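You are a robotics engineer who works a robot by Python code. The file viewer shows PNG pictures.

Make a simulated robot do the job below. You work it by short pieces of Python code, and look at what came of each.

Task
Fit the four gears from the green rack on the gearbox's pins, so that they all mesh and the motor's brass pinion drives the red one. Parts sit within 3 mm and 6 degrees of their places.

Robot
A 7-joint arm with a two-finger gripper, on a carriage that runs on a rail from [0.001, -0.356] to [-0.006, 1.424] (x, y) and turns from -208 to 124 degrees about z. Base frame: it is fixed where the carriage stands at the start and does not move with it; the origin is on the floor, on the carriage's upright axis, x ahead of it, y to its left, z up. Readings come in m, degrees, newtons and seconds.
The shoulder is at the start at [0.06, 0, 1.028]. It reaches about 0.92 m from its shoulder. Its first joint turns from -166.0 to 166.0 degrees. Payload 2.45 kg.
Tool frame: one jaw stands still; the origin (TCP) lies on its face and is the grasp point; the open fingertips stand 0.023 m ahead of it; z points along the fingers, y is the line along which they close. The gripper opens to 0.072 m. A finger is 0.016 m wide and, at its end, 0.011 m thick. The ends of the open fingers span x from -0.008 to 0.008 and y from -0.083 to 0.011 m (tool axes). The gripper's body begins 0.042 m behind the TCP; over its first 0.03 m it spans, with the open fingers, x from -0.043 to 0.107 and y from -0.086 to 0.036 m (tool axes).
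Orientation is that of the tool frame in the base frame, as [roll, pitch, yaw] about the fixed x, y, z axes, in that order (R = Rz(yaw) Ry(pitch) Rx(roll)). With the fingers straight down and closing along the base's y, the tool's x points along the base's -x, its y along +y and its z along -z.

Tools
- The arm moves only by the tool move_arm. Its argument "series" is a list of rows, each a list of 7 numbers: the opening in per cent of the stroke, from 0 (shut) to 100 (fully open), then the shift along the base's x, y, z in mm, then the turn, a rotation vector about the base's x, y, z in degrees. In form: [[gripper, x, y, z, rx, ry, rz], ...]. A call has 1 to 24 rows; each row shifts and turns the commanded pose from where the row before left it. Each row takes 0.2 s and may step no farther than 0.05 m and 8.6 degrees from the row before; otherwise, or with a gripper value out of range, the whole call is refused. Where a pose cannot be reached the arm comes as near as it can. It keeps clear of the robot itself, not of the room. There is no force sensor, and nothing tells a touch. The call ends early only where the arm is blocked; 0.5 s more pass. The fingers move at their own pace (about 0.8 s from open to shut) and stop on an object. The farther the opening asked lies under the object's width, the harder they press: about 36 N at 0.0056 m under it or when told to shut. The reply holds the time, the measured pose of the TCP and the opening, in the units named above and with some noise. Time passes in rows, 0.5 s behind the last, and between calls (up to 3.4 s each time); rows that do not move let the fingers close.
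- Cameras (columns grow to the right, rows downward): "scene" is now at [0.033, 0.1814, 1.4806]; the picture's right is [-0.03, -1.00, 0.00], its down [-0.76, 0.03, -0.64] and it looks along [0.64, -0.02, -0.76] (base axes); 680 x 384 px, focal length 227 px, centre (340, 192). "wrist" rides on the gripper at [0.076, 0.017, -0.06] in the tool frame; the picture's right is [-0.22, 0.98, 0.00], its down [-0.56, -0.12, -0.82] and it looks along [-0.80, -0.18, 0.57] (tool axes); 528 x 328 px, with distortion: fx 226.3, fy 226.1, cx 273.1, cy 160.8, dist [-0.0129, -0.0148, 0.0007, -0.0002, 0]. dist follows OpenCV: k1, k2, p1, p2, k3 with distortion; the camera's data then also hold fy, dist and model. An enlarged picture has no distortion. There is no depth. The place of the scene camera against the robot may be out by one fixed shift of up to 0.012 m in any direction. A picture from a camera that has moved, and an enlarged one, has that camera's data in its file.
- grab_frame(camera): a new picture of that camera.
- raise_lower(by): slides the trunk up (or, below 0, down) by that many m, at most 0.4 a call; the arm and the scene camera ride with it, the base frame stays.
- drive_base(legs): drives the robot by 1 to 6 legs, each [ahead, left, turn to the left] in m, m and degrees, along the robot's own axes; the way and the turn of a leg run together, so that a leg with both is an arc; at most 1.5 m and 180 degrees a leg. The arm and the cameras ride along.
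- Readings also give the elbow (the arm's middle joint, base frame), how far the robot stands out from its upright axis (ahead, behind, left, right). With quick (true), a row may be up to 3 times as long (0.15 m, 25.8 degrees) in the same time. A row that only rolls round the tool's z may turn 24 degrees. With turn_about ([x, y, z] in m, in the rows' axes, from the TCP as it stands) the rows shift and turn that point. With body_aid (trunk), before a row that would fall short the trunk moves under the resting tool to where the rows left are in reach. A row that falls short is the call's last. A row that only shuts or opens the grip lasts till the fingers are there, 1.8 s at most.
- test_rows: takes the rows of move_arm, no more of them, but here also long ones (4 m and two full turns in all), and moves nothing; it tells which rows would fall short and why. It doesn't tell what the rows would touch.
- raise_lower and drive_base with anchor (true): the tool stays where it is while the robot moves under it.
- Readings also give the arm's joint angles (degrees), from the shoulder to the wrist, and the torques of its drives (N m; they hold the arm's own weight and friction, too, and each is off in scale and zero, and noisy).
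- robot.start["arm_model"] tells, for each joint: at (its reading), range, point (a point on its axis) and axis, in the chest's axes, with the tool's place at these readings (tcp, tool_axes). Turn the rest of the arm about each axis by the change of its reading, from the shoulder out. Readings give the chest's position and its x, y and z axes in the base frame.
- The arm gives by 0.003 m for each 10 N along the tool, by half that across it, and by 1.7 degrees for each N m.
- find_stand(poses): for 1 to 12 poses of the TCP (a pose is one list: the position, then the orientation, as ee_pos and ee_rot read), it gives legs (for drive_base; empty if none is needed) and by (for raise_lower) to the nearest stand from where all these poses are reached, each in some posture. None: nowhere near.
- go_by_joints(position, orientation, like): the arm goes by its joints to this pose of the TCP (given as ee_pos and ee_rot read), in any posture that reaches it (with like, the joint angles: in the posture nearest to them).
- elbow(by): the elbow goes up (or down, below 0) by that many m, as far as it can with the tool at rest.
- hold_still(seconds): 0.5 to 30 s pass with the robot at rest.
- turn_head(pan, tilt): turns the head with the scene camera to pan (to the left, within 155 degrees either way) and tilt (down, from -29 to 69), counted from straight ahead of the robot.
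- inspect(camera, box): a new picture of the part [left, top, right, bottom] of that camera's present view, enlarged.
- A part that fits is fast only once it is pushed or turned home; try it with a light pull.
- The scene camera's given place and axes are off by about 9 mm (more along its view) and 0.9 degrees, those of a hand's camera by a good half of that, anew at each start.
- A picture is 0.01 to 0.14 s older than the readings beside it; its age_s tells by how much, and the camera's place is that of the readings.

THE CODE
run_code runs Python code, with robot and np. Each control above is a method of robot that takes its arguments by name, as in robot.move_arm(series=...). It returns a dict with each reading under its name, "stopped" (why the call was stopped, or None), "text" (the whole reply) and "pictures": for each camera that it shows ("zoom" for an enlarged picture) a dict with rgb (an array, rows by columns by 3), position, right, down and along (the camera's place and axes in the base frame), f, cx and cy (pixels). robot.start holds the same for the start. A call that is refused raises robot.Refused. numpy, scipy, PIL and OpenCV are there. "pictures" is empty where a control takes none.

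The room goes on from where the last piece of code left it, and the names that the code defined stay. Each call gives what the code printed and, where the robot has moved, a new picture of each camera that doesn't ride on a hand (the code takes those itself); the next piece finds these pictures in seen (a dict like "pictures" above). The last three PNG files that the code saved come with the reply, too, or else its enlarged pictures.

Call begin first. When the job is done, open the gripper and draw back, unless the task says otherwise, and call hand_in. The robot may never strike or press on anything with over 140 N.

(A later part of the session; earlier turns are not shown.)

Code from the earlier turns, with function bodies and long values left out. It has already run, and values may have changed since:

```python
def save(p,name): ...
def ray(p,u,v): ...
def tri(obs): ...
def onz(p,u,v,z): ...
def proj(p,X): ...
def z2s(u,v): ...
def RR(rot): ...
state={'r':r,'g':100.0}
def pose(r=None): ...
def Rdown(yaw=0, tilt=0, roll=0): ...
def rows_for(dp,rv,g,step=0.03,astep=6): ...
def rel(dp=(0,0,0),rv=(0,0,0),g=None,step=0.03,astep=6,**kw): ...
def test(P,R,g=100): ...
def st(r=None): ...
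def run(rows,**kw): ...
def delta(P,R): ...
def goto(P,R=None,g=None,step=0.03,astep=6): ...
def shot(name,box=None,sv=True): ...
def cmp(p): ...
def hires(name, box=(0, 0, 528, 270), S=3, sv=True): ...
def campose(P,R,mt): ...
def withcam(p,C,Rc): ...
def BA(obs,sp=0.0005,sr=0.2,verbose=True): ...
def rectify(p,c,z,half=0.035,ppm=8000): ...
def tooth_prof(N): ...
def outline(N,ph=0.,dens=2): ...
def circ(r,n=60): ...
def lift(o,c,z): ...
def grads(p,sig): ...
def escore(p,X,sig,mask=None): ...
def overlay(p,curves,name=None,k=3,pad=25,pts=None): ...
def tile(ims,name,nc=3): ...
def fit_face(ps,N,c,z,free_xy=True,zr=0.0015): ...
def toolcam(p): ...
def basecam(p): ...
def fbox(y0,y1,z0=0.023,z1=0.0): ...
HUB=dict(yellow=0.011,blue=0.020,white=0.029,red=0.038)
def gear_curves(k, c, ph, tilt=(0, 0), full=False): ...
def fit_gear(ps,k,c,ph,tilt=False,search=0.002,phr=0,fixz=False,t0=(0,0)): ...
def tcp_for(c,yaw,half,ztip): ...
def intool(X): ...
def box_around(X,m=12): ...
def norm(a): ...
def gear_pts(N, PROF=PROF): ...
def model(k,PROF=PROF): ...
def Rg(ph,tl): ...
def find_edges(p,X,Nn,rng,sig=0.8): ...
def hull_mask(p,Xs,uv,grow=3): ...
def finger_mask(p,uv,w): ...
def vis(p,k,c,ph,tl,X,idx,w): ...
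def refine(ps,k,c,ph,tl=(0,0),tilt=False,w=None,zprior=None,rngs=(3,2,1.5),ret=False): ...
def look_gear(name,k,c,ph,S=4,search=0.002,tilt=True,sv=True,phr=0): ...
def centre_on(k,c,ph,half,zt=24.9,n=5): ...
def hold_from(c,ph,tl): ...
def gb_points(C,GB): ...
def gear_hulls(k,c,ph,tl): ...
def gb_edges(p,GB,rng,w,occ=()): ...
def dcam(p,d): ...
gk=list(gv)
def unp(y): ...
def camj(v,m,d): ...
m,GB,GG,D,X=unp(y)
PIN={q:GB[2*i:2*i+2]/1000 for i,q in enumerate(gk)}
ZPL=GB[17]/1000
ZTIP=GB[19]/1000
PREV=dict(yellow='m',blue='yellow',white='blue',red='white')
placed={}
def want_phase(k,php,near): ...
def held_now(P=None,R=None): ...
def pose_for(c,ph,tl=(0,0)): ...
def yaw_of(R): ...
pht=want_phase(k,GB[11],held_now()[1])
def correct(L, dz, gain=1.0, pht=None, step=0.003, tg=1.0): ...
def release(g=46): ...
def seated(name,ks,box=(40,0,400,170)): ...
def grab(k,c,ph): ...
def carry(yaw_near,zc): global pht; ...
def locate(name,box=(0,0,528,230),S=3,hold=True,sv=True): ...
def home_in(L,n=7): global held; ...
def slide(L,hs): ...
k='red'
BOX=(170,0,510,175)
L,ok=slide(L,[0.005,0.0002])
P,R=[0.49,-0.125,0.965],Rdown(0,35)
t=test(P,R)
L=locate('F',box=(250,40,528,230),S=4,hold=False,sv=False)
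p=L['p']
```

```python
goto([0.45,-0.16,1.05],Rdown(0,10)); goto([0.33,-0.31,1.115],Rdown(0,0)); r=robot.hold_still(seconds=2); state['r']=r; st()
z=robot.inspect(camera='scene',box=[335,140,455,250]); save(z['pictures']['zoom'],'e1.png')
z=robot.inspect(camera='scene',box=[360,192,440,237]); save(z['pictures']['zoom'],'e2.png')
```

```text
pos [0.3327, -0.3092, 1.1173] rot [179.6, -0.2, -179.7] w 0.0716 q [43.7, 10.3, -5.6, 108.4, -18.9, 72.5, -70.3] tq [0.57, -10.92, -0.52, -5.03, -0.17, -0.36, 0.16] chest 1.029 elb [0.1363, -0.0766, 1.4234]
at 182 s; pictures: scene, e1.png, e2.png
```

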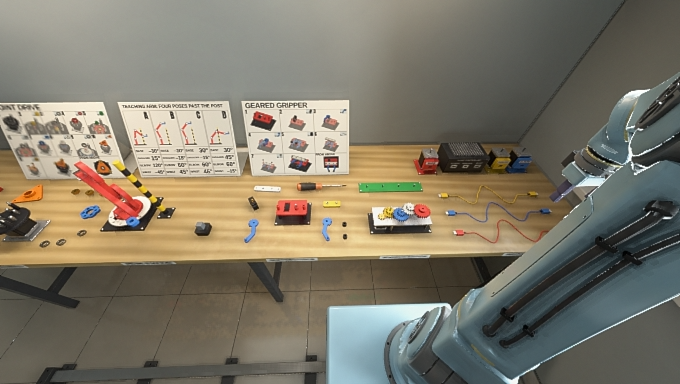

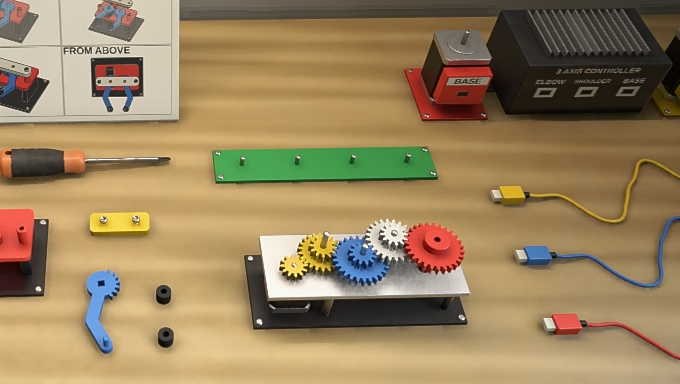

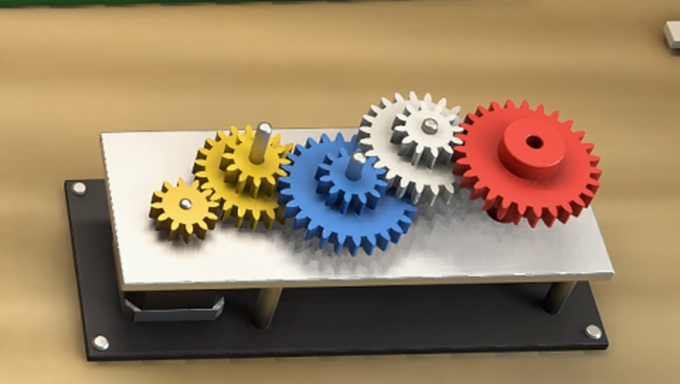

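Request:
hand_in()

```text
Handed in.
```

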